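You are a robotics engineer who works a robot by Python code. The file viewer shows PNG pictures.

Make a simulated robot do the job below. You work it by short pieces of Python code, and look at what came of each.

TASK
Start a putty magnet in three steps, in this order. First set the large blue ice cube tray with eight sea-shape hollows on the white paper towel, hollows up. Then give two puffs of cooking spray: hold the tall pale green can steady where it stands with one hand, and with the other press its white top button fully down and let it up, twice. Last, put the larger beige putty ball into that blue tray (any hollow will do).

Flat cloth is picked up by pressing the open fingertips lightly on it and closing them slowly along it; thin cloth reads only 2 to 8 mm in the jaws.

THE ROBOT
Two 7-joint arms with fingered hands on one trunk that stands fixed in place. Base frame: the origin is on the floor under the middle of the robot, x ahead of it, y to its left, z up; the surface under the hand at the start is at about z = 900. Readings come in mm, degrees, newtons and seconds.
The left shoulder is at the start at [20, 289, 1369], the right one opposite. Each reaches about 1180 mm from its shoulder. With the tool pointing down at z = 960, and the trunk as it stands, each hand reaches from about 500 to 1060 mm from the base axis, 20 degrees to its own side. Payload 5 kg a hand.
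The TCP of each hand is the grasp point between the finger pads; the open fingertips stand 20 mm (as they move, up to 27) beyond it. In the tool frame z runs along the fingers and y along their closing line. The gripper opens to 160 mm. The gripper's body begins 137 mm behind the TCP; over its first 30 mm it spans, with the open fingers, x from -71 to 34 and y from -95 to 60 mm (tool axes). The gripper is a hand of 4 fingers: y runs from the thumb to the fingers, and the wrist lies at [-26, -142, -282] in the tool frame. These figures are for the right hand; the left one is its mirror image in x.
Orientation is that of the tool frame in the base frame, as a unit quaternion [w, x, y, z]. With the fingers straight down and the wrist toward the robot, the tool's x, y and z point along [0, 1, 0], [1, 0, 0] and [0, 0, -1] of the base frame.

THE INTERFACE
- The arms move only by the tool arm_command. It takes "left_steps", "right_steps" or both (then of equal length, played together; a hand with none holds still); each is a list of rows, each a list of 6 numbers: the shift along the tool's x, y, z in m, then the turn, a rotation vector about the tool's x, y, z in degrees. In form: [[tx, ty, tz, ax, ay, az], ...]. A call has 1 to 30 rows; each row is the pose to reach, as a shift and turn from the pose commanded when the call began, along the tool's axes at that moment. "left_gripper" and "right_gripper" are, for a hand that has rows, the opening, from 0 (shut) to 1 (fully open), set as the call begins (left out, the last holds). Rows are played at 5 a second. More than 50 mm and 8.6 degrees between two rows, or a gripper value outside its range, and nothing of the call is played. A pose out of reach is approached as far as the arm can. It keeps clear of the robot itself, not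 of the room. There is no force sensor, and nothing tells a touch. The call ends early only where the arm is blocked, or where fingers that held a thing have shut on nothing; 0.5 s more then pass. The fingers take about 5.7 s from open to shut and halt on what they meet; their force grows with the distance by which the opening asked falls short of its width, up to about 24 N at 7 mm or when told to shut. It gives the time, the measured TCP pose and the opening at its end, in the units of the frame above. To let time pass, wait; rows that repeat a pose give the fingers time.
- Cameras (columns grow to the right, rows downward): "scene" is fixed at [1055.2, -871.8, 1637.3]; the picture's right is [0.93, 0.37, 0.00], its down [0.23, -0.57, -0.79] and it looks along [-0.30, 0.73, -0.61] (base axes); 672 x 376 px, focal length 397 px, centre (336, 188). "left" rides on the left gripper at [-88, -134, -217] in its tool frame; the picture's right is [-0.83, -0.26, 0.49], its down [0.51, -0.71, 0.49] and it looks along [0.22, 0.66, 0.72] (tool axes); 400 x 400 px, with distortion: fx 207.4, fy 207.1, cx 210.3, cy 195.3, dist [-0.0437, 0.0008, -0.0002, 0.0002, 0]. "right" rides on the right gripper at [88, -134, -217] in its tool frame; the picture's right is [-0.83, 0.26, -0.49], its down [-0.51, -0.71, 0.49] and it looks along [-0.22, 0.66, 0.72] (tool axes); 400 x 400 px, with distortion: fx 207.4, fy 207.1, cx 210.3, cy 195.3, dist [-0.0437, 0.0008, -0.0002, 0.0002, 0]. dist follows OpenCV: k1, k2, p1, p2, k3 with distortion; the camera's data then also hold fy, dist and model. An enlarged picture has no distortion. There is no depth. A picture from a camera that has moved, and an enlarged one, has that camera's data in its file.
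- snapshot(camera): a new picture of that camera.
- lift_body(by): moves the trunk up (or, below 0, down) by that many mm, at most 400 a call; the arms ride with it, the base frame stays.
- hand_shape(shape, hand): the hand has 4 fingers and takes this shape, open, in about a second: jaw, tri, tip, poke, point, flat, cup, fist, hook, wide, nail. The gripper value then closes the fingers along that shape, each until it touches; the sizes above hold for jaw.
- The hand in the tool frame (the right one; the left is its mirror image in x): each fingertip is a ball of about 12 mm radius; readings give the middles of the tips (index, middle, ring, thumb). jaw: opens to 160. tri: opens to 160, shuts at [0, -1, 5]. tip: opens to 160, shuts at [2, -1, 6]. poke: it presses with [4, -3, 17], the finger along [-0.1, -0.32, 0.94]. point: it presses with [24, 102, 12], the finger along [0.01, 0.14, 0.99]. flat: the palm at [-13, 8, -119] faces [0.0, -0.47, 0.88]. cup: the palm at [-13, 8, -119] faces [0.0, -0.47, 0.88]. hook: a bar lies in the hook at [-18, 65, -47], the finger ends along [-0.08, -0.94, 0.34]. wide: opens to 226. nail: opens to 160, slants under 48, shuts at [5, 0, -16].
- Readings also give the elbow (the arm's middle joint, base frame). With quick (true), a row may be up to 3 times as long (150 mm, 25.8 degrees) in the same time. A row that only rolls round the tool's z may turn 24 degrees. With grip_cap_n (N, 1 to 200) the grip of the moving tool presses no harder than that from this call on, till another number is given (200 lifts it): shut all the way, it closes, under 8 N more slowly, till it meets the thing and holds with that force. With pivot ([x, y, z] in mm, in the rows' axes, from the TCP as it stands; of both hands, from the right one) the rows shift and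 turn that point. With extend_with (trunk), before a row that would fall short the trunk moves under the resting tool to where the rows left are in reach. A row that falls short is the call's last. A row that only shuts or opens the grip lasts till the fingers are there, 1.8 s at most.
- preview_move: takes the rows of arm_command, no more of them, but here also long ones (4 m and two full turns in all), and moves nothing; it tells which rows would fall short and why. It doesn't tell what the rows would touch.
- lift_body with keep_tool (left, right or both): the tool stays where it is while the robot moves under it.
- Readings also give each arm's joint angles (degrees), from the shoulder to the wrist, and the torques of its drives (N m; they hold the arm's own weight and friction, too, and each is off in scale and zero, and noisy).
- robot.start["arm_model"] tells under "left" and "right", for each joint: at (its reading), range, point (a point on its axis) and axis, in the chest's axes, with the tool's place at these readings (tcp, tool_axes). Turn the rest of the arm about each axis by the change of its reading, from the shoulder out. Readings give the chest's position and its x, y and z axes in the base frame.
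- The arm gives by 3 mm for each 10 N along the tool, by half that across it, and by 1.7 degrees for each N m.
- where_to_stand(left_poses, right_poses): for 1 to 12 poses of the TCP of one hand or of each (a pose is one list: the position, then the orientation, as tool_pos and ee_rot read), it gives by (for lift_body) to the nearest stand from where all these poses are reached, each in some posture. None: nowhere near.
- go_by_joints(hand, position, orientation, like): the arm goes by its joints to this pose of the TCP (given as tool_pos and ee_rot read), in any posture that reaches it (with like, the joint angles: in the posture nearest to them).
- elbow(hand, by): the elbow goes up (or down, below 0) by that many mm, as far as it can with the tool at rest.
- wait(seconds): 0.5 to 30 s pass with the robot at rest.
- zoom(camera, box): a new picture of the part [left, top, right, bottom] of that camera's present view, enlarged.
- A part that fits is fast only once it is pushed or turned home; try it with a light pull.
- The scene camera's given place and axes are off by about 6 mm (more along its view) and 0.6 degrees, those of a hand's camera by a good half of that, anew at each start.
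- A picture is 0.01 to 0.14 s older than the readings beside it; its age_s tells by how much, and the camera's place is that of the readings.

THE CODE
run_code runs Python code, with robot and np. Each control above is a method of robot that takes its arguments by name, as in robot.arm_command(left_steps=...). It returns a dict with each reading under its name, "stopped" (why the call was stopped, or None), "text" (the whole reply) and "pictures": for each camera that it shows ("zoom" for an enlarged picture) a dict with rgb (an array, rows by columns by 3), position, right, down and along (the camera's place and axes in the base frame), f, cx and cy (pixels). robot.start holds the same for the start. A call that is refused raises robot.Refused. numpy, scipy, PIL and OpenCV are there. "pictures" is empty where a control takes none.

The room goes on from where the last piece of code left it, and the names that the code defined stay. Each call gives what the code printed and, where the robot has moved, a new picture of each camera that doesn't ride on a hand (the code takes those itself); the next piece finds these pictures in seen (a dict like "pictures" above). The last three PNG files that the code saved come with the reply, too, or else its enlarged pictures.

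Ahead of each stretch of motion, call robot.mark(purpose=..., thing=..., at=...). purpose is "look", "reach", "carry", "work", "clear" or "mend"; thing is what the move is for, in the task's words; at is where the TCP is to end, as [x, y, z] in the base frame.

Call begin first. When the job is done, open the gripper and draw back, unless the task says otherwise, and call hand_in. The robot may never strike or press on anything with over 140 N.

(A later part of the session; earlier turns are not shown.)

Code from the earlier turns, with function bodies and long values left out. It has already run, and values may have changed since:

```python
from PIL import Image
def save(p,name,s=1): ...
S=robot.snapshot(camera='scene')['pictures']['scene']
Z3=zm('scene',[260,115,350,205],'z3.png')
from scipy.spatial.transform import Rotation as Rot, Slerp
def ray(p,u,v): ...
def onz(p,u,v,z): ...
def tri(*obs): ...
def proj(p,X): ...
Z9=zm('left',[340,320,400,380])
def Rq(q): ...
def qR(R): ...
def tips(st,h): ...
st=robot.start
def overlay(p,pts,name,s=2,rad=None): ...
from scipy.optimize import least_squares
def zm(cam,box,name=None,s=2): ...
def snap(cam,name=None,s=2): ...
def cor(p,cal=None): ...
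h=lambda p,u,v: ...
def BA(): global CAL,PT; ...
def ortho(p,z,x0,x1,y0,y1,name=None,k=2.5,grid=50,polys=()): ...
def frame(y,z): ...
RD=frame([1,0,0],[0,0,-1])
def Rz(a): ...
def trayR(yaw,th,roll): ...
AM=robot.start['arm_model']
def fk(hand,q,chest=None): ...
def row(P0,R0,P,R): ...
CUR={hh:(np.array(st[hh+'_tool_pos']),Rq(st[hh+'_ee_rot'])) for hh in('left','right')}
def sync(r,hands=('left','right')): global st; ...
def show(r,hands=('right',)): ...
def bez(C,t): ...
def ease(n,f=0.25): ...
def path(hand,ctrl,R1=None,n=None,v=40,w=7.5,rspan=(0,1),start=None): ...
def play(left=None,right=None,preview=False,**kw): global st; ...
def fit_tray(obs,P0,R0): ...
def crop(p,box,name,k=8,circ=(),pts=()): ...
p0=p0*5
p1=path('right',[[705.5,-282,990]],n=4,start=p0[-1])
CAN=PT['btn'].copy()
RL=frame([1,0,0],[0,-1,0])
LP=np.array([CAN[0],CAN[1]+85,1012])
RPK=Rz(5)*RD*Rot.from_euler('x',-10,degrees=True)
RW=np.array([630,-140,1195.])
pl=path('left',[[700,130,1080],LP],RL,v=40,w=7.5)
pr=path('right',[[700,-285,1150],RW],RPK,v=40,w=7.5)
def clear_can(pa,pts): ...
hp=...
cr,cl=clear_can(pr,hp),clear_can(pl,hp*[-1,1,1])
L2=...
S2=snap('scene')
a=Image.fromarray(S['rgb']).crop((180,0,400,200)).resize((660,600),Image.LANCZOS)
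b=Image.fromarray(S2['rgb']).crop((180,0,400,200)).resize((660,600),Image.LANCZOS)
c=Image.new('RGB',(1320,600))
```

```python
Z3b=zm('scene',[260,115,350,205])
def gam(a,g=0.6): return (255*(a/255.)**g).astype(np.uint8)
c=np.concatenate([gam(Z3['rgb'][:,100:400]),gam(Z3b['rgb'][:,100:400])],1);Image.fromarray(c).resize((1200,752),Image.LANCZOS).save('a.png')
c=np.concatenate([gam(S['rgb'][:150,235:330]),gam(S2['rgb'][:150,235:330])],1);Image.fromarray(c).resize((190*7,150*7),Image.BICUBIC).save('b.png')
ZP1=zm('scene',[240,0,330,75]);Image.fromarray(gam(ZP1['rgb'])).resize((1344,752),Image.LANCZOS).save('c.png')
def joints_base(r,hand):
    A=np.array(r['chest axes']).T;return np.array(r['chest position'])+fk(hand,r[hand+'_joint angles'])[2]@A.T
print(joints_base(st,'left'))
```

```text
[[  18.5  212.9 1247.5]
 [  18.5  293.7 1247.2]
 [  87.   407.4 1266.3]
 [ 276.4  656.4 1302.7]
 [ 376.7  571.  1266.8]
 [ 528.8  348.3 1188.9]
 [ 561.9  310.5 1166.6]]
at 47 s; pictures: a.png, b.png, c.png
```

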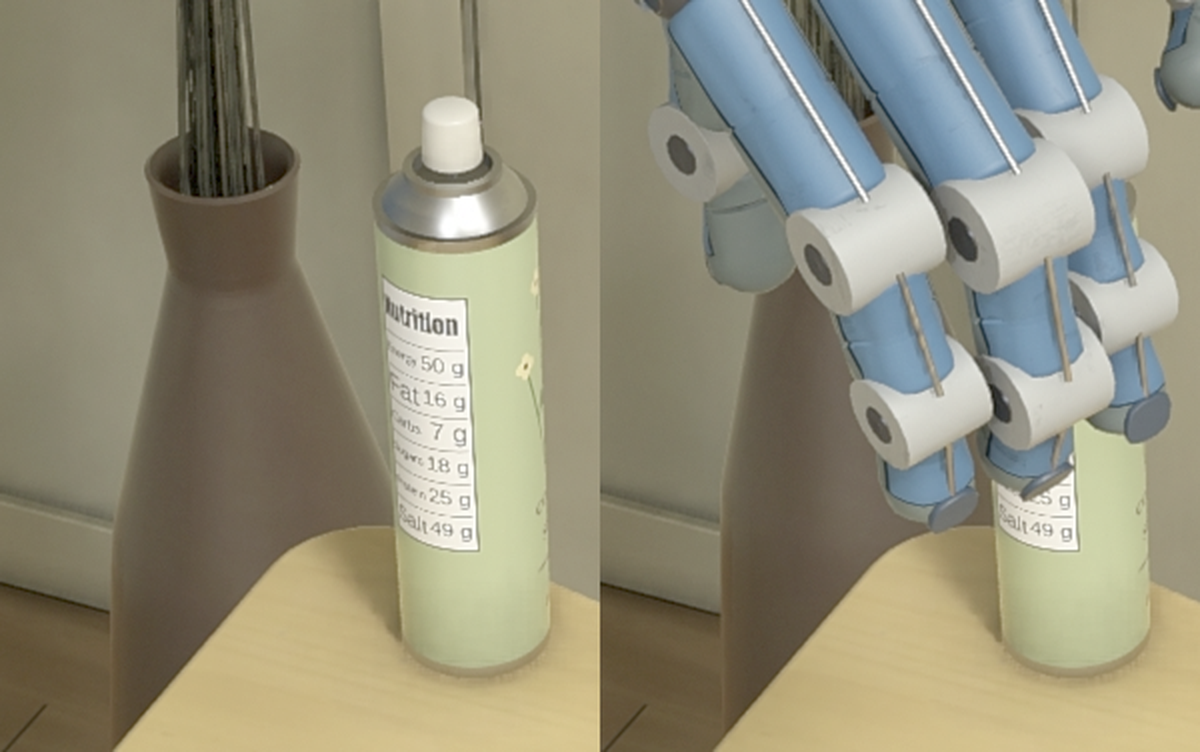

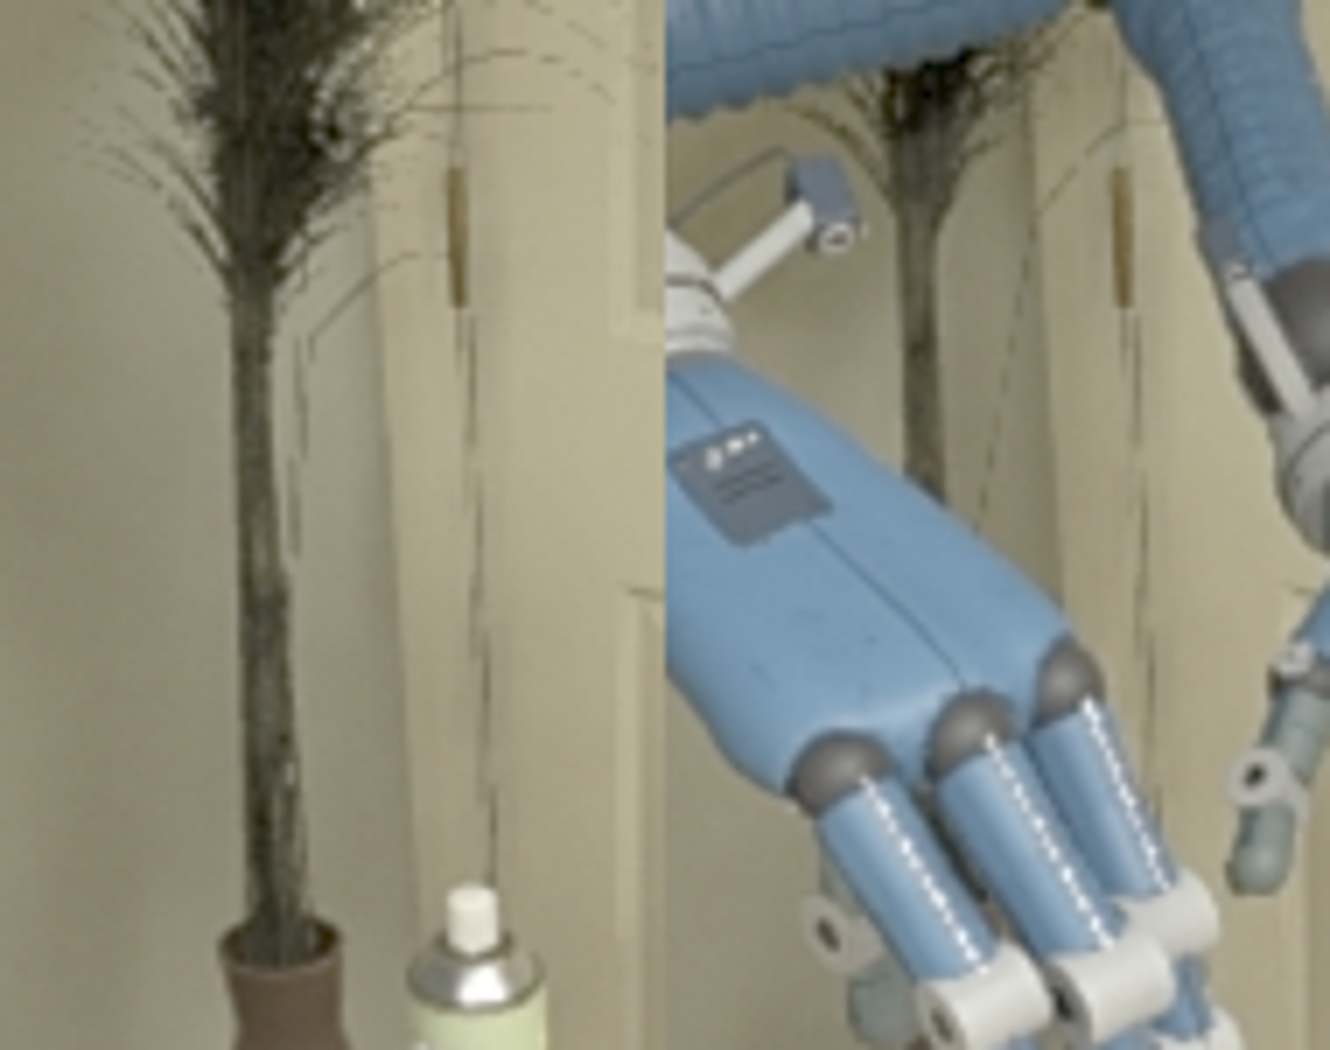

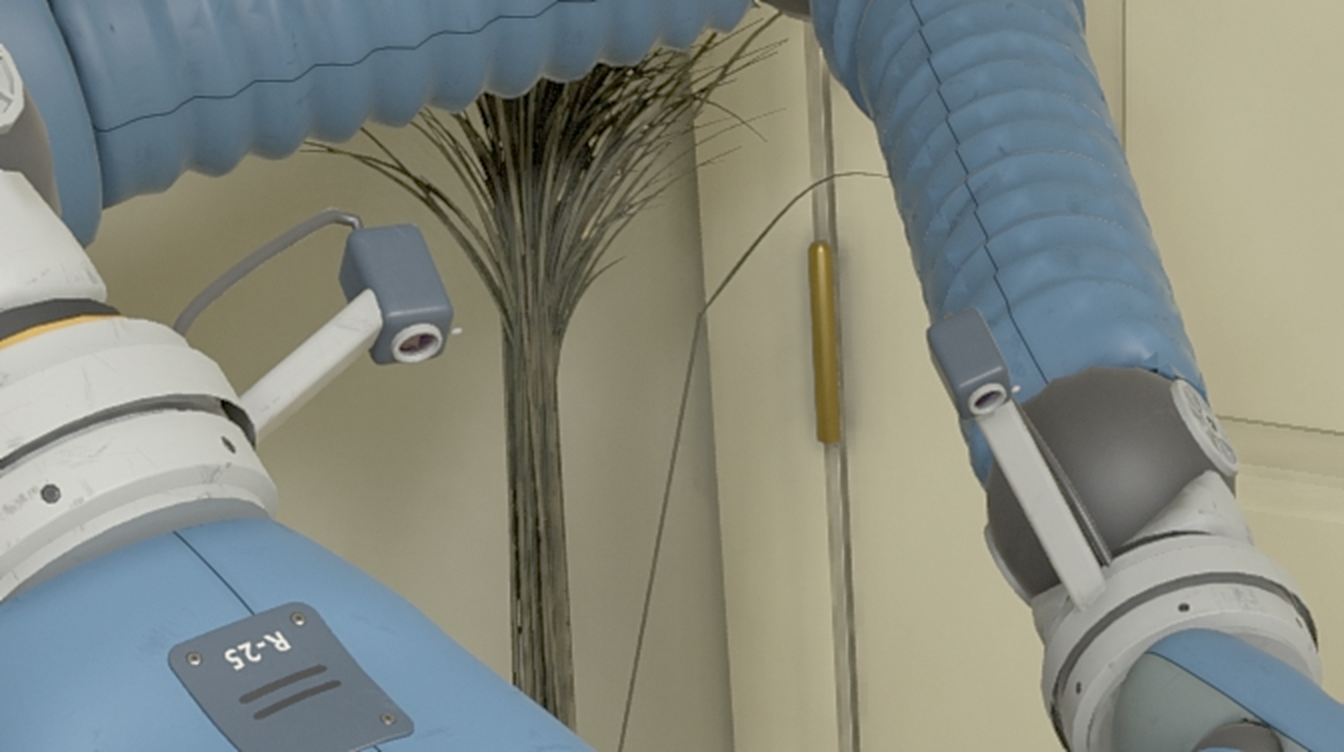

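```python
CH=np.array([9.5,0,1247.7]);CA=Rot.from_euler('y',0.45,degrees=True)
def fkb(hand,q):
    P,R,pts=fk(hand,q);return CH+CA.apply(P),CA*R,CH+CA.apply(pts)
def jac(hand,q):
    P,R,_=fkb(hand,q);J=np.zeros((6,7))
    for i in range(7):
        d=np.array(q,float);d[i]+=0.01;P2,R2,_=fkb(hand,d);J[:3,i]=(P2-P)/0.01;J[3:,i]=(R2*R.inv()).as_rotvec()*300/0.01
    return P,R,J
def sim(hand,q,pa,W=np.ones(7)):
    q=np.array(q,float);out=[]
    for Pt_,Rt_ in pa:
        for k in (3,2,1,1):
            P,R,J=jac(hand,q);e=np.r_[Pt_-P,(Rt_*R.inv()).as_rotvec()*300]
            q=q+W*(np.linalg.pinv(J*W)@e)/k
        out.append((q.copy(),fkb(hand,q)[2][3]))
    return out
for i,(q,e) in enumerate(sim('left',[133.3,18.1,53.6,85.1,100.1,56.5,-117.9],pl[:12])): print(i+1,q,e)
print('real',st['left_joint angles'],st['left_elbow'])
q,e=sim('right',[139.2,-12.1,8.5,97.8,-48.0,-51.6,141.4],pr[:10]+[CUR['right']])[-1];print(q,e,st['right_joint angles'],st['right_elbow'])
```

```text
1 [ 131.9   17.7   53.9   83.3  100.6   56.  -118.9] [ 357.   401.6 1522.4]
2 [ 131.8   19.7   53.9   85.4  100.2   54.  -117.4] [ 354.1  416.8 1519.5]
3 [ 131.7   23.1   53.8   88.8   99.4   50.7 -115.1] [ 349.   441.5 1513.2]
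4 [ 131.2   27.6   53.6   93.3   97.9   45.9 -111.9] [ 341.3  474.3 1501.7]
5 [ 130.2   32.8   53.1   98.2   95.7   39.9 -108.1] [ 331.6  511.1 1484. ]
6 [ 128.8   37.8   52.5  102.5   92.8   33.6 -104.2] [ 321.6  544.1 1463.1]
7 [126.9  42.3  51.7 106.3  88.9  27.1 -99.8] [ 311.8  572.8 1439.7]
8 [124.3  46.4  51.1 109.5  83.1  20.6 -94. ] [ 302.9  597.4 1413.8]
9 [119.6  50.6  52.5 112.1  73.8  14.9 -85.6] [ 295.3  620.1 1379.6]
10 [110.3  55.4  59.1 114.   62.1  11.8 -76.9] [ 286.8  643.1 1327.2]
11 [ 96.6  59.4  70.4 115.3  51.2   9.5 -69.7] [ 275.   660.  1265.1]
12 [ 79.6  61.4  84.8 115.8  41.5   7.1 -63.9] [ 259.7  667.4 1200.1]
real [105.9, 57.9, 62.3, 115.8, 52.4, 10.1, -69.0] [277.5, 651.5, 1306.8]
[164.5  -4.3  13.  118.7 -80.6 -24.8 112.1] [ 171.2 -244.8 1669.3] [166.2, -4.7, 13.0, 120.2, -80.7, -24.4, 112.9] [157.3, -242.3, 1673.1]
at 47 s; pictures: none, as the robot has not moved
```

```python
def resample(poses,n,f=0.2):
    P=np.array([p for p,_ in poses]);sl=Slerp(np.arange(len(poses)),Rot.concatenate([r for _,r in poses]))
    d=np.r_[0,np.cumsum([np.linalg.norm(P[i+1]-P[i])+300*(poses[i+1][1]*poses[i][1].inv()).magnitude() for i in range(len(P)-1)])]
    out=[]
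    for s_ in ease(n,f):
        k=min(np.interp(s_*d[-1],d,np.arange(len(P))),len(P)-1)
        out.append((np.array([np.interp(k,np.arange(len(P)),P[:,i]) for i in range(3)]),sl(k)))
    return out
back=resample([CUR['left']]+pl[9:4:-1],16)
print(sim('left',st['left_joint angles'],back)[-1])
robot.mark(purpose='mend',thing='floor vase touched by the left arm',at=list(back[-1][0]))
r=play(left=back)
def plant():
    S2=snap('scene')
    c=np.concatenate([gam(S['rgb'][:200,235:330]),gam(S2['rgb'][:200,235:330])],1);Image.fromarray(c).resize((190*6,200*6),Image.BICUBIC).save('b.png')
    Z3b=zm('scene',[260,115,350,205])
    c=np.concatenate([gam(Z3['rgb'][:,100:400]),gam(Z3b['rgb'][:,100:400])],1);Image.fromarray(c).resize((1200,752),Image.LANCZOS).save('a.png')
plant()
```

```text
(array([ 137. ,   31.2,   39.6,  102.5,  102.6,   23.6, -107. ]), array([ 307.9,  505.2, 1517.2]))
t 51.3 stopped None chest [8.2, 1.6, 1247.8]
left [741.3, 96.7, 1128.8] [0.168, 0.686, 0.688, -0.167] gap 97.1 err [-0.  -2.7  1.2] [-0.03, -0.16, 0.2]
  tips [[-10.0, 60.5, 6.7], [18.6, 60.0, 5.6], [48.1, 60.7, -0.5], [-0.5, -61.1, 4.9]] 
  base [[801.8, 84.9, 1127.5], [801.3, 110.8, 1115.3], [801.9, 139.8, 1107.1], [680.2, 93.8, 1124.6]]
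  q [137.9, 32.1, 40.1, 104.3, 99.8, 24.2, -104.0] elbow [301.2, 508.2, 1521.3] 
  tq [41.01, -8.48, 29.98, -24.99, -1.17, -3.79, 0.21]
at 51 s; pictures: scene, b.png, a.png
```

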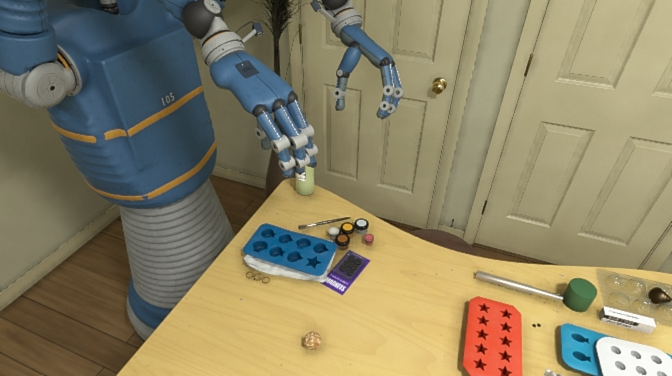

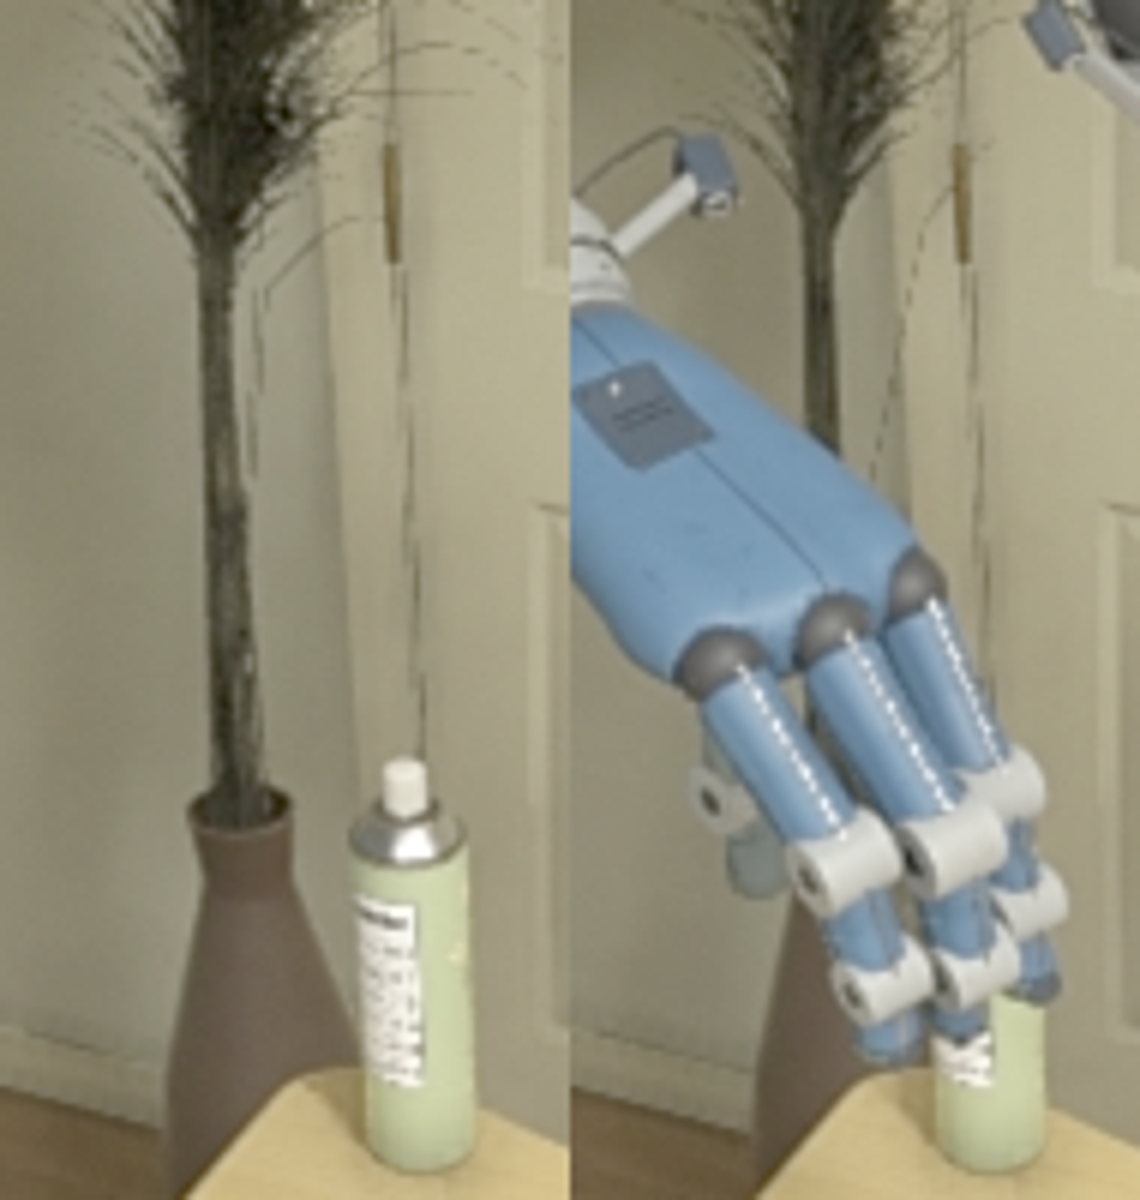

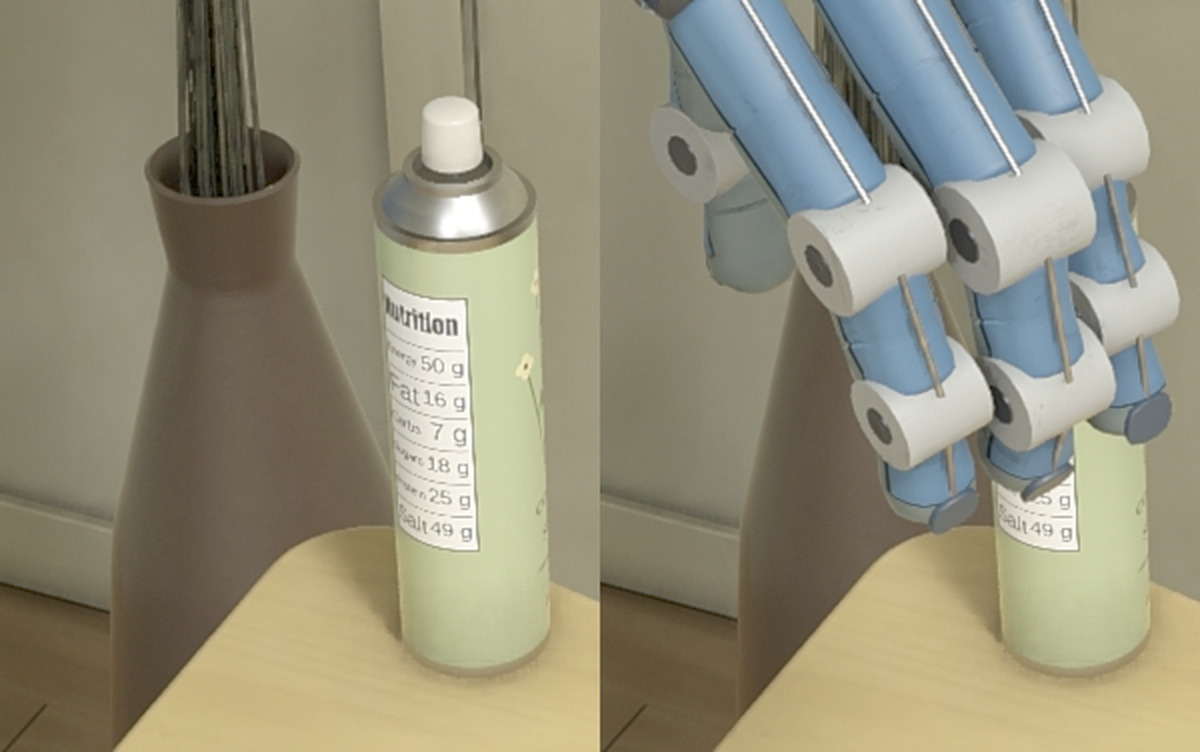

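```python
def ik(hand,P,R,q0,ey=None,w=1e-3):
    def res(q):
        Pq,Rq_,pts=fkb(hand,q)
        return np.r_[Pq-P,(Rq_*R.inv()).as_rotvec()*300,0 if ey is None else (pts[3][1]-ey)*0.2,w*(q-q0)]
    rg=np.array(AM[hand]['range']);s=least_squares(res,np.array(q0,float),bounds=(rg[:,0],rg[:,1]));return s.x,s.cost
q0=np.array(st['left_joint angles'])
LG=np.array([CAN[0],CAN[1]+3,1015])
for yw in (0,20):
  RL=Rz(yw)*frame([1,0,0],[0,-1,0]);LP=LG-RL.apply([0,0,85])
  for ey in (330,400):
    q1,c=ik('left',LP,RL,q0,ey);print('yaw',yw,'ey',ey,q1,round(c,2))
    for t in np.linspace(0,1,6):
        P,R,pts=fkb('left',q0+(q1-q0)*t);print('    tcp',P,'elbow',pts[3],'wrist',pts[5],'clear',round(clear_can([(P,R)],hp*[-1,1,1])))
    print('   at grasp',sim('left',q1,path('left',[LG],n=4,start=(LP,RL)))[-1])
Zc=zm('left',[215,235,345,345],'l.png');Zc2=zm('right',[0,275,90,365],'r.png')
print(2*proj(cor(Zc),CAN),2*proj(cor(Zc2),CAN))
```

```text
yaw 0 ey 330 [114.5   4.7  -2.1 113.7 121.8 -89.6 -89.5] 0.01
    tcp [ 732.4   97.8 1134.2] elbow [ 301.4  510.8 1519.6] wrist [ 588.2  251.2 1371.2] clear 69
    tcp [ 710.3   35.8 1067.1] elbow [ 337.3  476.2 1505.4] wrist [ 590.3  248.6 1269.1] clear 17
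    tcp [ 684.7    1.8 1024. ] elbow [ 369.7  440.7 1485.6] wrist [ 576.   257.6 1176.4] clear 19
    tcp [ 662.5   -4.3 1002.6] elbow [ 398.   404.3 1461.1] wrist [ 549.6  276.3 1097.4] clear 14
    tcp [ 643.2   14.2 1000.1] elbow [ 421.4  367.4 1432.6] wrist [ 515.7  302.3 1034.4] clear 8
    tcp [ 621.5   50.9 1015. ] elbow [ 439.5  330.  1401.1] wrist [479.  332.8 988.7] clear 43
   at grasp (array([114.2,  -0.8,   5.3, 113.7, 129.9, -86.1, -92.5]), array([ 441.7,  282.7, 1399.8]))
yaw 0 ey 400 [114.3  14.4   5.  113.7 116.2 -80.5 -94.5] 0.01
    tcp [ 732.4   97.8 1134.2] elbow [ 301.4  510.8 1519.6] wrist [ 588.2  251.2 1371.2] clear 69
    tcp [ 712.9   43.1 1075.3] elbow [ 332.8  489.2 1501.2] wrist [ 590.4  255.  1276.8] clear 23
    tcp [ 688.1   10.6 1036.8] elbow [ 361.6  467.3 1479.1] wrist [ 577.9  266.  1188.7] clear 21
    tcp [ 664.4    1.8 1016.2] elbow [ 387.6  445.1 1453.6] wrist [ 553.2  283.4 1110. ] clear 15
    tcp [ 643.    16.2 1009.9] elbow [ 410.3  422.7 1425.2] wrist [ 519.2  306.1 1042.9] clear 8
    tcp [ 621.5   50.9 1015. ] elbow [ 429.5  400.  1394.5] wrist [479.  332.8 988.7] clear 43
   at grasp (array([112.8,   8.5,  12.3, 113.7, 124.9, -78.1, -98.7]), array([ 441.6,  350.9, 1388.2]))
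yaw 20 ey 330 [ 112.8    5.5    7.6  129.5  145.   -98.3 -107. ] 0.01
    tcp [ 732.4   97.8 1134.2] elbow [ 301.4  510.8 1519.6] wrist [ 588.2  251.2 1371.2] clear 69
    tcp [ 673.7    1.6 1071.3] elbow [ 338.3  476.4 1504. ] wrist [ 570.7  231.  1264.4] clear 21
    tcp [ 629.2  -49.8 1040.4] elbow [ 371.8  440.9 1482.3] wrist [ 534.3  224.  1168.9] clear 0
    tcp [ 609.1  -55.4 1025. ] elbow [ 401.1  404.5 1455.3] wrist [ 483.8  228.6 1089.5] clear 0
    tcp [ 603.2  -19.4 1015.2] elbow [ 425.2  367.5 1424. ] wrist [ 424.6  242.2 1029.1] clear 0
    tcp [ 592.4   45.7 1015. ] elbow [ 443.7  330.  1389.1] wrist [362.1 261.9 988.7] clear 43
   at grasp (array([ 112.2,    0.5,   16.3,  124. ,  153.9,  -92.9, -108.5]), array([ 446.4,  285.7, 1385.9]))
yaw 20 ey 400 [ 111.1   15.    13.4  129.5  140.2  -92.  -115.3] 0.01
    tcp [ 732.4   97.8 1134.2] elbow [ 301.4  510.8 1519.6] wrist [ 588.2  251.2 1371.2] clear 69
    tcp [ 675.8    9.  1076. ] elbow [ 335.2  489.4 1498.1] wrist [ 571.4  238.4 1268.2] clear 23
    tcp [ 630.9  -40.9 1049.3] elbow [ 366.1  467.5 1472.1] wrist [ 536.5  234.3 1175.1] clear 0
    tcp [ 608.3  -49.2 1037.3] elbow [ 393.7  445.3 1442.1] wrist [ 487.1  237.8 1095.9] clear 0
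    tcp [ 601.   -17.6 1026.3] elbow [ 417.4  422.8 1408.5] wrist [ 427.4  247.5 1033.2] clear 0
    tcp [ 592.4   45.7 1015. ] elbow [ 436.9  400.  1372. ] wrist [362.1 261.9 988.6] clear 43
   at grasp (array([ 109.2,    8.9,   22.1,  124. ,  149.4,  -88.4, -117. ]), array([ 449.3,  348.4, 1363.6]))
[[912.5 505.9]] [[309.6 260.3]]
at 51 s; pictures: l.png, r.png
```

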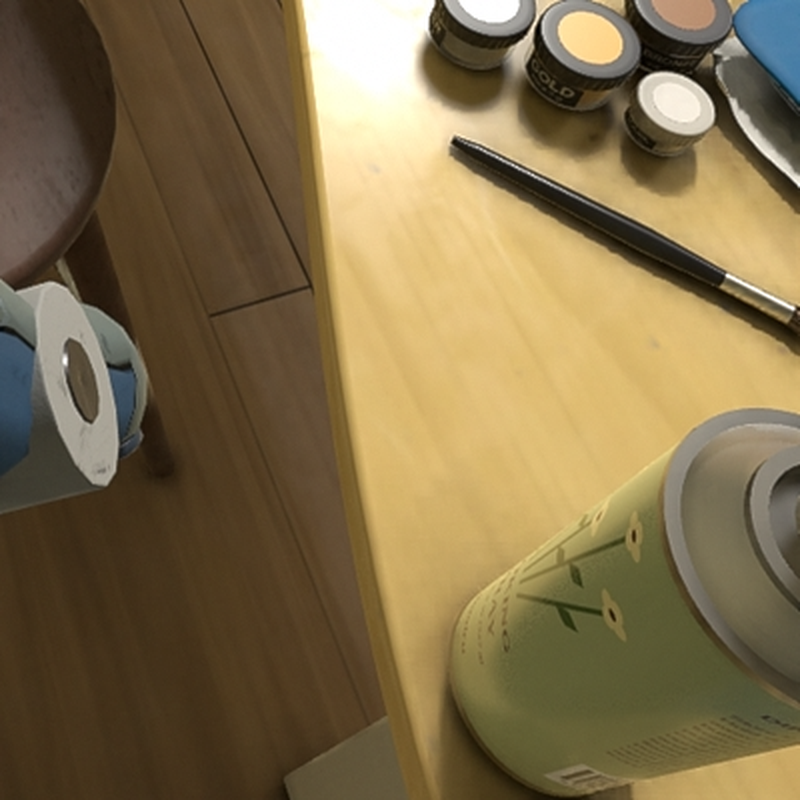

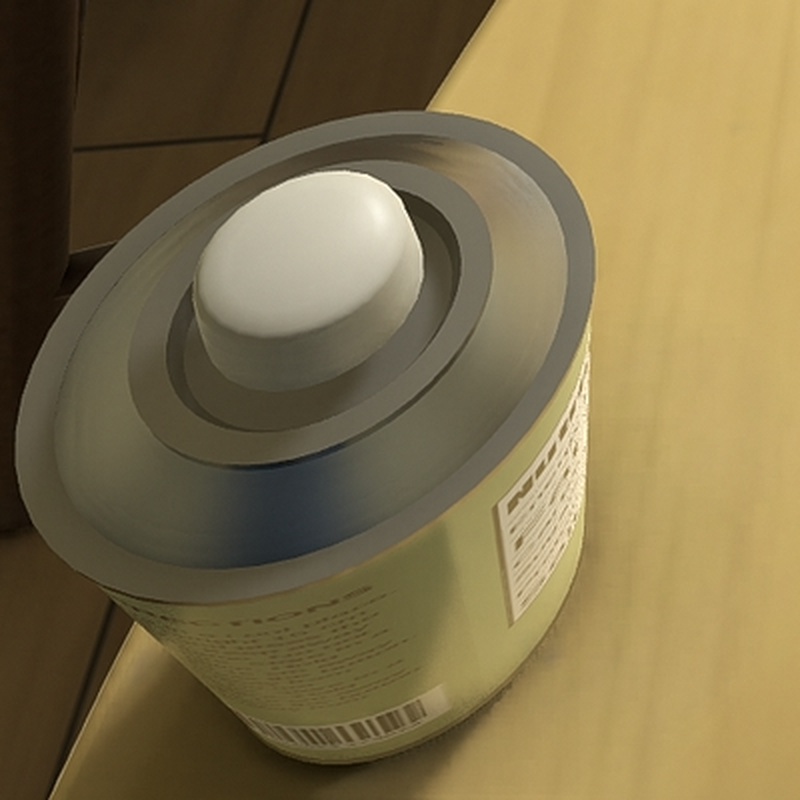

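```python
Pq,Rq0,_=fkb('left',q0)
for ey in (510,380,300,270):
    qs,c=ik('left',Pq,Rq0,q0,ey)
    for yw in (0,-20):
        RL=Rz(yw)*frame([1,0,0],[0,-1,0]);LP=LG-RL.apply([0,0,75])
        pa=path('left',[LP+[20,40,10],LP],RL);pa+=path('left',[LG],n=4,start=pa[-1])
        o=sim('left',qs,pa);E_=np.array([e for _,e in o]);Q=np.array([q for q,_ in o])
        print(ey,fkb('left',qs)[2][3],yw,'max y elbow',E_[E_[:,1].argmax()],'end',o[-1],'max dq',np.abs(np.diff(Q,axis=0)).max())
print('swap')
for yw in (0,-15,-30):
    RLp=Rz(yw)*RD*Rot.from_euler('x',-12,degrees=True)
    pa=path('left',[[700,60,1190],CAN+[0,0,55]],RLp);o=sim('left',q0,pa);E_=np.array([e for _,e in o]);print(yw,E_[E_[:,1].argmax()],o[-1])
for yw in (0,-15,-30):
    RR=Rz(yw)*frame([1,0,0],[0,1,0]);RG=np.r_[CAN[:2],1030];RPp=RG-RR.apply([0,0,80])
    pa=path('right',[RPp+[10,-40,20],RPp],RR);pa+=path('right',[RG],n=4,start=pa[-1])
    o=sim('right',st['right_joint angles'],pa);E_=np.array([e for _,e in o]);Q=np.array([q for q,_ in o]);print(yw,E_[E_[:,1].argmin()],o[-1],np.abs(np.diff(Q,axis=0)).max(),Q.max(0))
```

```text
510 [ 301.2  510.  1520.5] 0 max y elbow [ 255.5  665.8 1174. ] end (array([ 33.8,  43.3, 123.8, 113.7,  19.4,   6.4, -58.2]), array([227.7, 576.7, 971.3])) max dq 20.65465578706346
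510 [ 301.2  510.  1520.5] -20 max y elbow [ 302.   638.7 1216.7] end (array([  49.4,   42.9,  112.4,   97.2,  158.2,   23.8, -188.3]), array([ 293.4,  571.9, 1029.8])) max dq 13.808713985221189
380 [ 276.1  398.9 1600.1] 0 max y elbow [ 248.   662.8 1142.1] end (array([  48.3,   47.9,  105.2,  113.7,  125.5,  -11.1, -156.7]), array([ 267.8,  600.8, 1038.3])) max dq 23.211652252118455
380 [ 276.1  398.9 1600.1] -20 max y elbow [ 306.5  634.2 1209.2] end (array([  58.6,   44.8,   99.4,   97.2,  181.5,   22.5, -207. ]), array([ 314. ,  581.9, 1074.2])) max dq 13.629672616682484
300 [ 274.2  386.9 1604.9] 0 max y elbow [ 248.2  662.9 1142.8] end (array([  48.6,   48. ,  104.8,  113.7,  124.9,  -11.3, -155.9]), array([ 268.7,  601.1, 1039.8])) max dq 23.184819119177305
300 [ 274.2  386.9 1604.9] -20 max y elbow [ 306.3  634.3 1208.5] end (array([  58.5,   44.8,   99.6,   97.2,  181.1,   22.5, -206.7]), array([ 313.7,  581.8, 1073.5])) max dq 13.664941124145216
270 [ 273.3  382.3 1606.7] 0 max y elbow [ 248.3  662.9 1143.1] end (array([  48.8,   48. ,  104.6,  113.7,  124.7,  -11.4, -155.6]), array([ 269. ,  601.2, 1040.4])) max dq 23.172746525778734
270 [ 273.3  382.3 1606.7] -20 max y elbow [ 306.3  634.3 1208.3] end (array([  58.4,   44.7,   99.6,   97.2,  181. ,   22.5, -206.6]), array([ 313.6,  581.8, 1073.2])) max dq 13.678727261598809
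swap
0 [ 304.5  500.5 1524.5] (array([156. ,  -0. ,  45.1, 113.4,  90. ,  42.7, -73.7]), array([ 224.1,  267.5, 1646.5]))
-15 [ 305.3  503.9 1521.1] (array([153.3,   7.9,  44.7, 116.1,  80.8,  34.2, -82.7]), array([ 242.2,  329.8, 1635.6]))
-30 [ 306.9  508.  1516.1] (array([ 148.7,   16.2,   45.9,  115.8,   79.6,   26.4, -100.3]), array([ 267. ,  393.1, 1608.2]))
0 [ 196.9 -698.6 1245.6] (array([  35.3,   53.2,  123.4,  114.9, -203.5,    0.7,  170.9]), array([ 203.3, -627.7, 1023.2])) 29.42419210228499 [165.   70.9 134.3 129.  -81.2  10.5 176.1]
-15 [ 212.8 -691.1 1265.7] (array([  82.6,   53. ,   60.7,  124.6, -232.2,  -46.8,  216.2]), array([ 308.5, -625.5, 1195. ])) 17.62494131494786 [165.4  68.   60.7 136.4 -81.5 -14.5 224.2]
-30 [ 290.8 -636.3 1322.6] (array([  92.3,   39.1,   45.9,  130.5, -217. ,  -78.6,  213.2]), array([ 383. , -549.5, 1239.8])) 17.67710031679735 [165.8  53.9  45.9 143.7 -81.6 -15.7 214.4]
at 51 s; pictures: none, as the robot has not moved
```

```python
hpl=np.array([[x,y,z] for x in(-39,20,80) for y in(-85,-40,0,45,90) for z in(-206,-100,-40,20)],float)
for yw,dist,ey in ((-20,170,380),(-20,190,400),(-30,170,400)):
    RL=Rz(yw)*frame([1,0,0],[0,-1,0]);LP=LG-RL.apply([0,0,dist])+[0,0,15]
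    q1,c=ik('left',LP,RL,[114,10,0,105,110,-80,-85],ey);print('yaw',yw,'ey',ey,q1,round(c,2))
    for t in np.linspace(0,1,7):
        P,R,pts=fkb('left',q0+(q1-q0)*t);print('    tcp',P,'elbow',pts[3],'wrist',pts[5],'clear',round(clear_can([(P,R)],hpl)),'low',(P+R.apply(hpl))[:,2].min().round())
    print('   at grasp',sim('left',q1,path('left',[LG],n=6,start=(LP,RL)))[-1])
print(tri((cor(Zc2),305/2,255/2),(cor(Z3),325,55),(cor(Z9),334,216),(cor(L2),650/2,521/2)))
```

```text
yaw -20 ey 380 [109.7  10.9  -6.6  84.2  95.2 -90.3 -64.9] 0.0
    tcp [ 732.4   97.8 1134.2] elbow [ 301.4  510.8 1519.6] wrist [ 588.2  251.2 1371.2] clear 71 low 1079.0
    tcp [ 768.8   79.4 1092.9] elbow [ 332.7  489.6 1501. ] wrist [ 619.1  274.5 1292.9] clear 69 low 1026.0
    tcp [ 787.8   72.8 1060.3] elbow [ 361.4  468.1 1478.8] wrist [ 638.   303.2 1218.2] clear 79 low 984.0
    tcp [ 787.6   75.3 1037.3] elbow [ 387.2  446.4 1453.4] wrist [ 646.9  336.  1150.1] clear 84 low 956.0
    tcp [ 767.8   84.9 1024.5] elbow [ 409.7  424.5 1425.2] wrist [ 648.6  371.  1091. ] clear 87 low 941.0
    tcp [ 730.3  101.2 1022. ] elbow [ 428.8  402.4 1394.9] wrist [ 646.   406.2 1042.1] clear 104 low 939.0
    tcp [ 679.6  125.6 1030. ] elbow [ 444.2  380.  1362.8] wrist [ 642.1  439.3 1003.7] clear 126 low 950.0
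   at grasp (array([111.5,   1.3,   2.7,  97.2, 105.7, -83.1, -77.1]), array([ 448.4,  300. , 1379.6]))
yaw -20 ey 400 [109.1  13.6  -5.4  81.9  92.4 -89.5 -63.4] 0.0
    tcp [ 732.4   97.8 1134.2] elbow [ 301.4  510.8 1519.6] wrist [ 588.2  251.2 1371.2] clear 71 low 1079.0
    tcp [ 773.5   83.6 1096.2] elbow [ 331.9  492.7 1499.6] wrist [ 621.2  278.3 1294.6] clear 75 low 1028.0
    tcp [ 796.2   81.  1065.8] elbow [ 359.9  474.4 1476.1] wrist [ 642.   310.5 1220.8] clear 91 low 989.0
    tcp [ 797.8   86.9 1043.5] elbow [ 385.   456.  1449.7] wrist [ 652.5  346.4 1152.9] clear 99 low 961.0
    tcp [ 778.2   99.2 1029.8] elbow [ 407.   437.5 1420.8] wrist [ 655.2  384.4 1093.4] clear 104 low 945.0
    tcp [ 739.4  117.8 1025.2] elbow [ 425.7  418.9 1389.9] wrist [ 653.1  422.3 1043.5] clear 121 low 941.0
    tcp [ 686.4  144.4 1030. ] elbow [ 441.   400.  1357.3] wrist [ 649.   458.  1003.7] clear 146 low 950.0
   at grasp (array([111.4,   3.2,   4.6,  97.2, 104. , -81. , -77.7]), array([ 448.2,  314.1, 1378.6]))
yaw -30 ey 400 [103.2  14.3   3.2  66.4  81.2 -88.6 -53.1] 0.0
    tcp [ 732.4   97.8 1134.2] elbow [ 301.4  510.8 1519.6] wrist [ 588.2  251.2 1371.2] clear 71 low 1079.0
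    tcp [ 796.4   84.5 1111.8] elbow [ 335.9  492.8 1494.5] wrist [ 634.4  279.5 1302.1] clear 91 low 1040.0
    tcp [ 834.6   80.5 1092. ] elbow [ 367.1  474.6 1464.9] wrist [ 668.7  311.1 1232.7] clear 122 low 1010.0
    tcp [ 842.9   80.8 1073.8] elbow [ 394.5  456.2 1431.4] wrist [ 692.5  344.  1166.3] clear 131 low 986.0
    tcp [ 821.1   84.1 1056.7] elbow [ 417.7  437.6 1394.5] wrist [ 708.   376.2 1105.3] clear 122 low 967.0
    tcp [ 772.8   93.1 1041.2] elbow [ 436.3  418.9 1354.8] wrist [ 717.7  405.1 1051.1] clear 117 low 954.0
    tcp [ 706.5  113.1 1030. ] elbow [ 450.   400.  1313.1] wrist [ 724.   428.5 1003.7] clear 126 low 950.0
   at grasp (array([108.2,   7.1,   9.3,  87.1,  89. , -78.4, -69. ]), array([ 452.7,  341.3, 1353.8]))
(array([ 621. ,  -36.4, 1110.2]), array([1.5, 1.2, 1. , 2.2]))
at 51 s; pictures: none, as the robot has not moved
```

```python
RL=Rz(-20)*frame([1,0,0],[0,-1,0]);LG=np.array([621.2,-36.7,1015])-RL.apply([0,0,1]);LP=LG-RL.apply([0,0,172])+[0,0,15]
q1,c=ik('left',LP,RL,[114,10,0,105,110,-80,-85],380)
robot.mark(purpose='reach',thing='tall pale green can',at=list(LG))
r=robot.go_by_joints(hand='left',position=[float(x) for x in LP],orientation=[float(x) for x in qR(RL)],like=[float(x) for x in q1])
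CUR['left']=(LP,RL);show(r,('left',));st=r
print(r['text'][-200:])
plant();snap('left','l.png')
```

```text
t 55.5 stopped None chest [9.3, 0.8, 1246.4]
left [680.2, 125.3, 1029.3] [0.405, 0.579, 0.408, -0.578] gap 97.1 err [-0.2 -0.6 -0.7] [0.25, 0.07, 0.19]
  tips [[-10.0, 60.5, 6.7], [18.6, 60.0, 5.6], [48.1, 60.7, -0.5], [-0.5, -61.1, 4.9]] 
  base [[734.9, 98.5, 1039.1], [734.7, 99.8, 1010.5], [737.4, 105.4, 981.0], [621.1, 141.4, 1029.9]]
  q [111.2, 14.0, -3.5, 86.4, 91.9, -87.1, -66.3] elbow [436.8, 399.3, 1373.0] 
  tq [48.73, -6.8, 10.0, -18.47, 1.2, -6.18, -0.3]
 0.53]
right_elbow: [156.4, -244.2, 1673.1]
trunk travel left (down, up): [-250.0, 440.0]
chest position: [9.3, 0.8, 1246.4]
chest axes: [[1.0, 0.0, -0.0074], [0.0, 1.0, -0.001], [0.0074, 0.001, 1.0]]
at 56 s; pictures: scene, b.png, a.png, l.png
```

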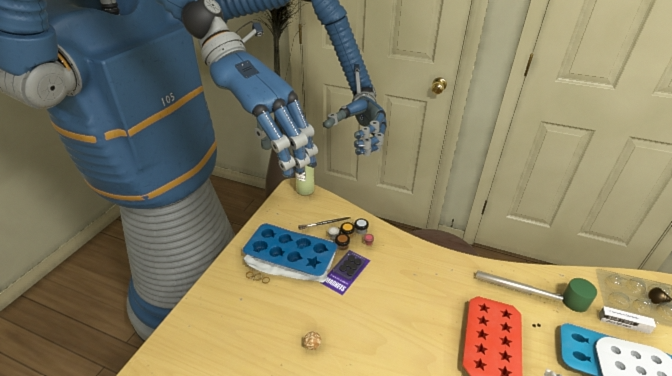

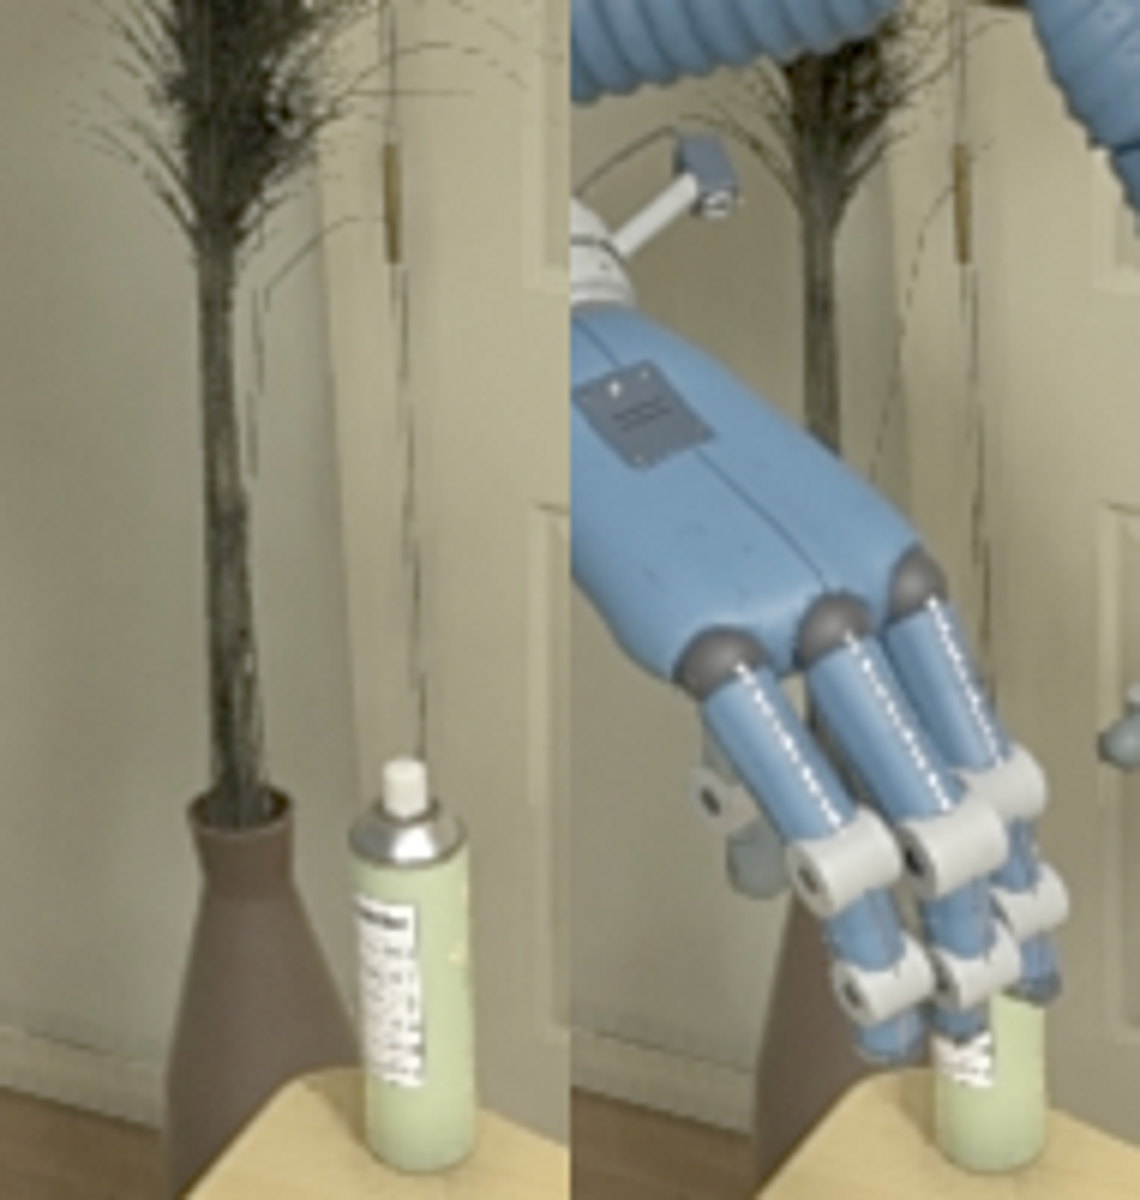

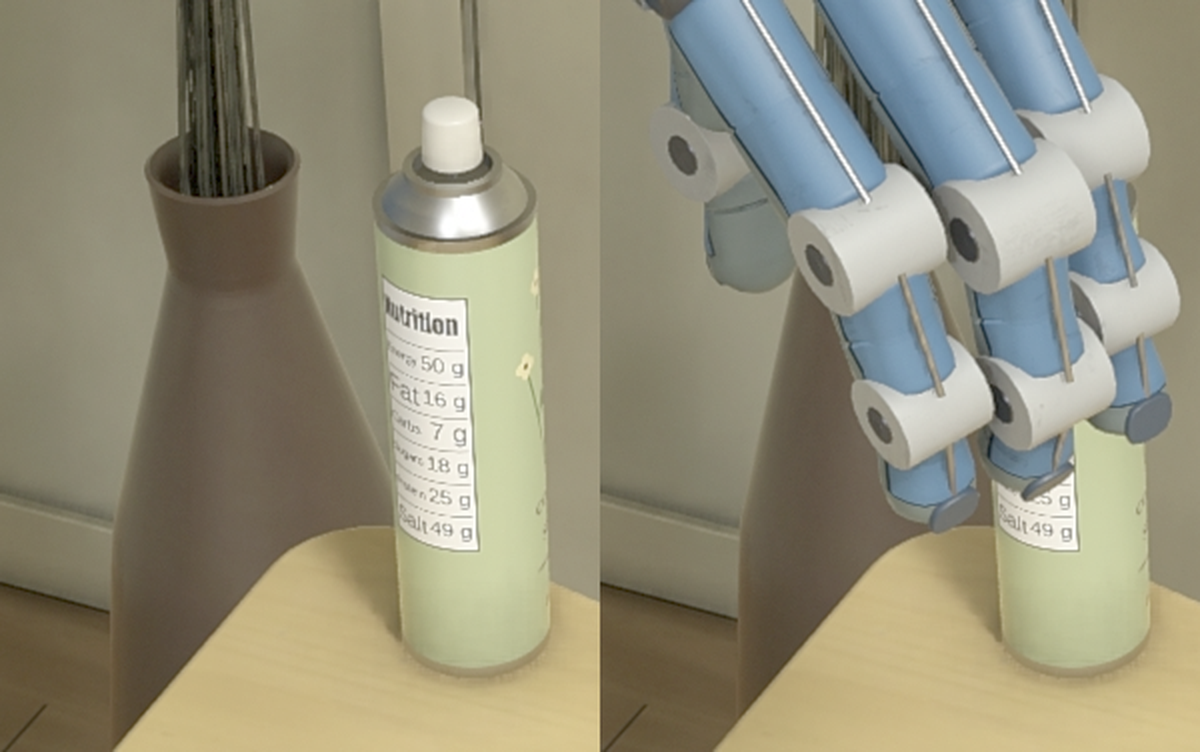

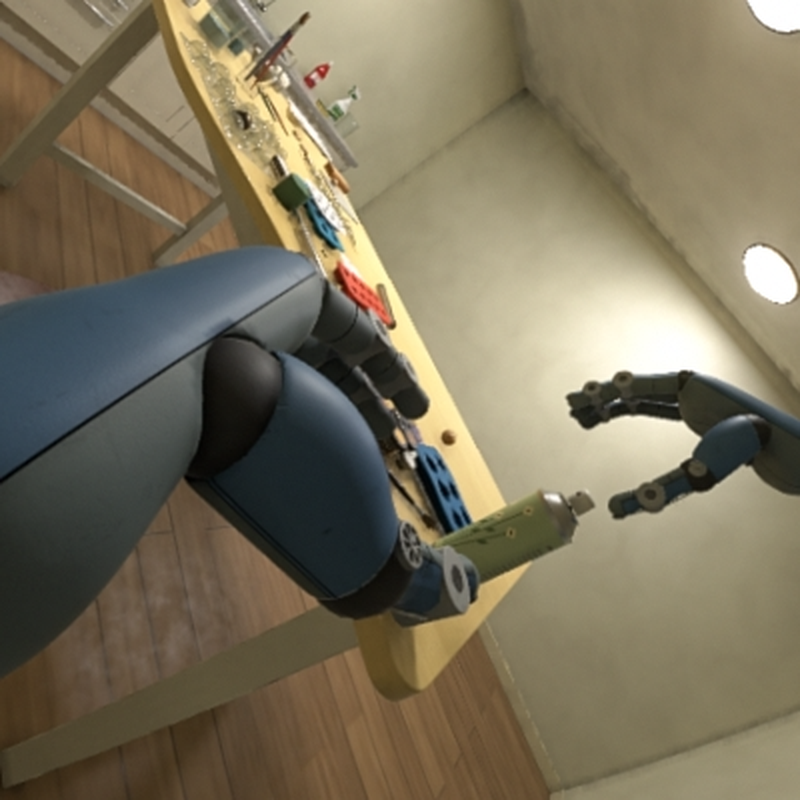

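```python
BT=np.array([621.0,-36.7,1111.0])
robot.mark(purpose='reach',thing='white top button of the can',at=list(BT+[0,0,45]))
r=robot.hand_shape(shape='poke',hand='right');st=r;show(r)
for yw in (-10,5,20):
  for tl_ in (10,18):
    RPK=Rz(yw)*RD*Rot.from_euler('x',-tl_,degrees=True)
    pa=path('right',[BT+[0,-30,85],BT+[0,0,45]],RPK);o=sim('right',st['right_joint angles'],pa);Q=np.array([q for q,_ in o]);print(yw,tl_,o[-1],Q[:,0].max().round(1),Q[:,1].min().round(1))
zm('left',[260,150,400,290],'l.png');zm('scene',[200,60,360,200],'a.png')
```

```text
t 57.1 stopped None chest [9.2, 0.9, 1246.4]
right [668.4, -213.0, 1153.4] [0.051, 0.846, 0.525, 0.078] gap 0.1 err [-1.2  0.5  1.4] [0.01, -0.01, -0.1]
  tips [[3.9, 9.3, 6.9], [-14.8, -5.1, -69.9], [-45.2, -10.1, -79.8], [19.0, -1.7, -56.8]] 
  base [[679.6, -213.7, 1148.5], [644.5, -223.7, 1220.1], [625.0, -248.7, 1226.6], [664.7, -195.0, 1210.4]]
  q [166.3, -4.7, 13.2, 120.3, -80.4, -24.5, 112.8] elbow [157.8, -245.7, 1675.4] 
  tq [29.54, 8.75, -0.86, -14.64, -0.81, -1.12, 0.41]
-10 10 (array([166.8, -10.1,  29.9, 116.9, -74.3, -28.5, 104.7]), array([ 149.4, -190.6, 1667.8])) 167.7 -10.1
-10 18 (array([172.9, -20.3,  27.3, 122.1, -90.7, -21.9, 128.4]), array([ 102. , -116.1, 1655.9])) 173.0 -20.3
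5 10 (array([166.9,  -6. ,  26. , 120. , -88.2, -16. , 103. ]), array([ 150.9, -224.2, 1673.6])) 168.1 -6.0
5 18 (array([ 166.4,   -4.1,   28.9,  126.1, -120.9,  -25. ,  135.3]), array([ 154.2, -237.1, 1674.3])) 171.1 -9.3
20 10 (array([ 163.5,    2.9,   25.2,  120.4, -102.3,   -9.3,   98. ]), array([ 177. , -294. , 1669.2])) 168.1 -4.3
20 18 (array([ 160.2,   10.9,   30.4,  126.9, -136.2,  -23.1,  126.3]), array([ 198.3, -353.1, 1655.2])) 169.1 -6.4
at 57 s; pictures: scene, l.png, a.png
```

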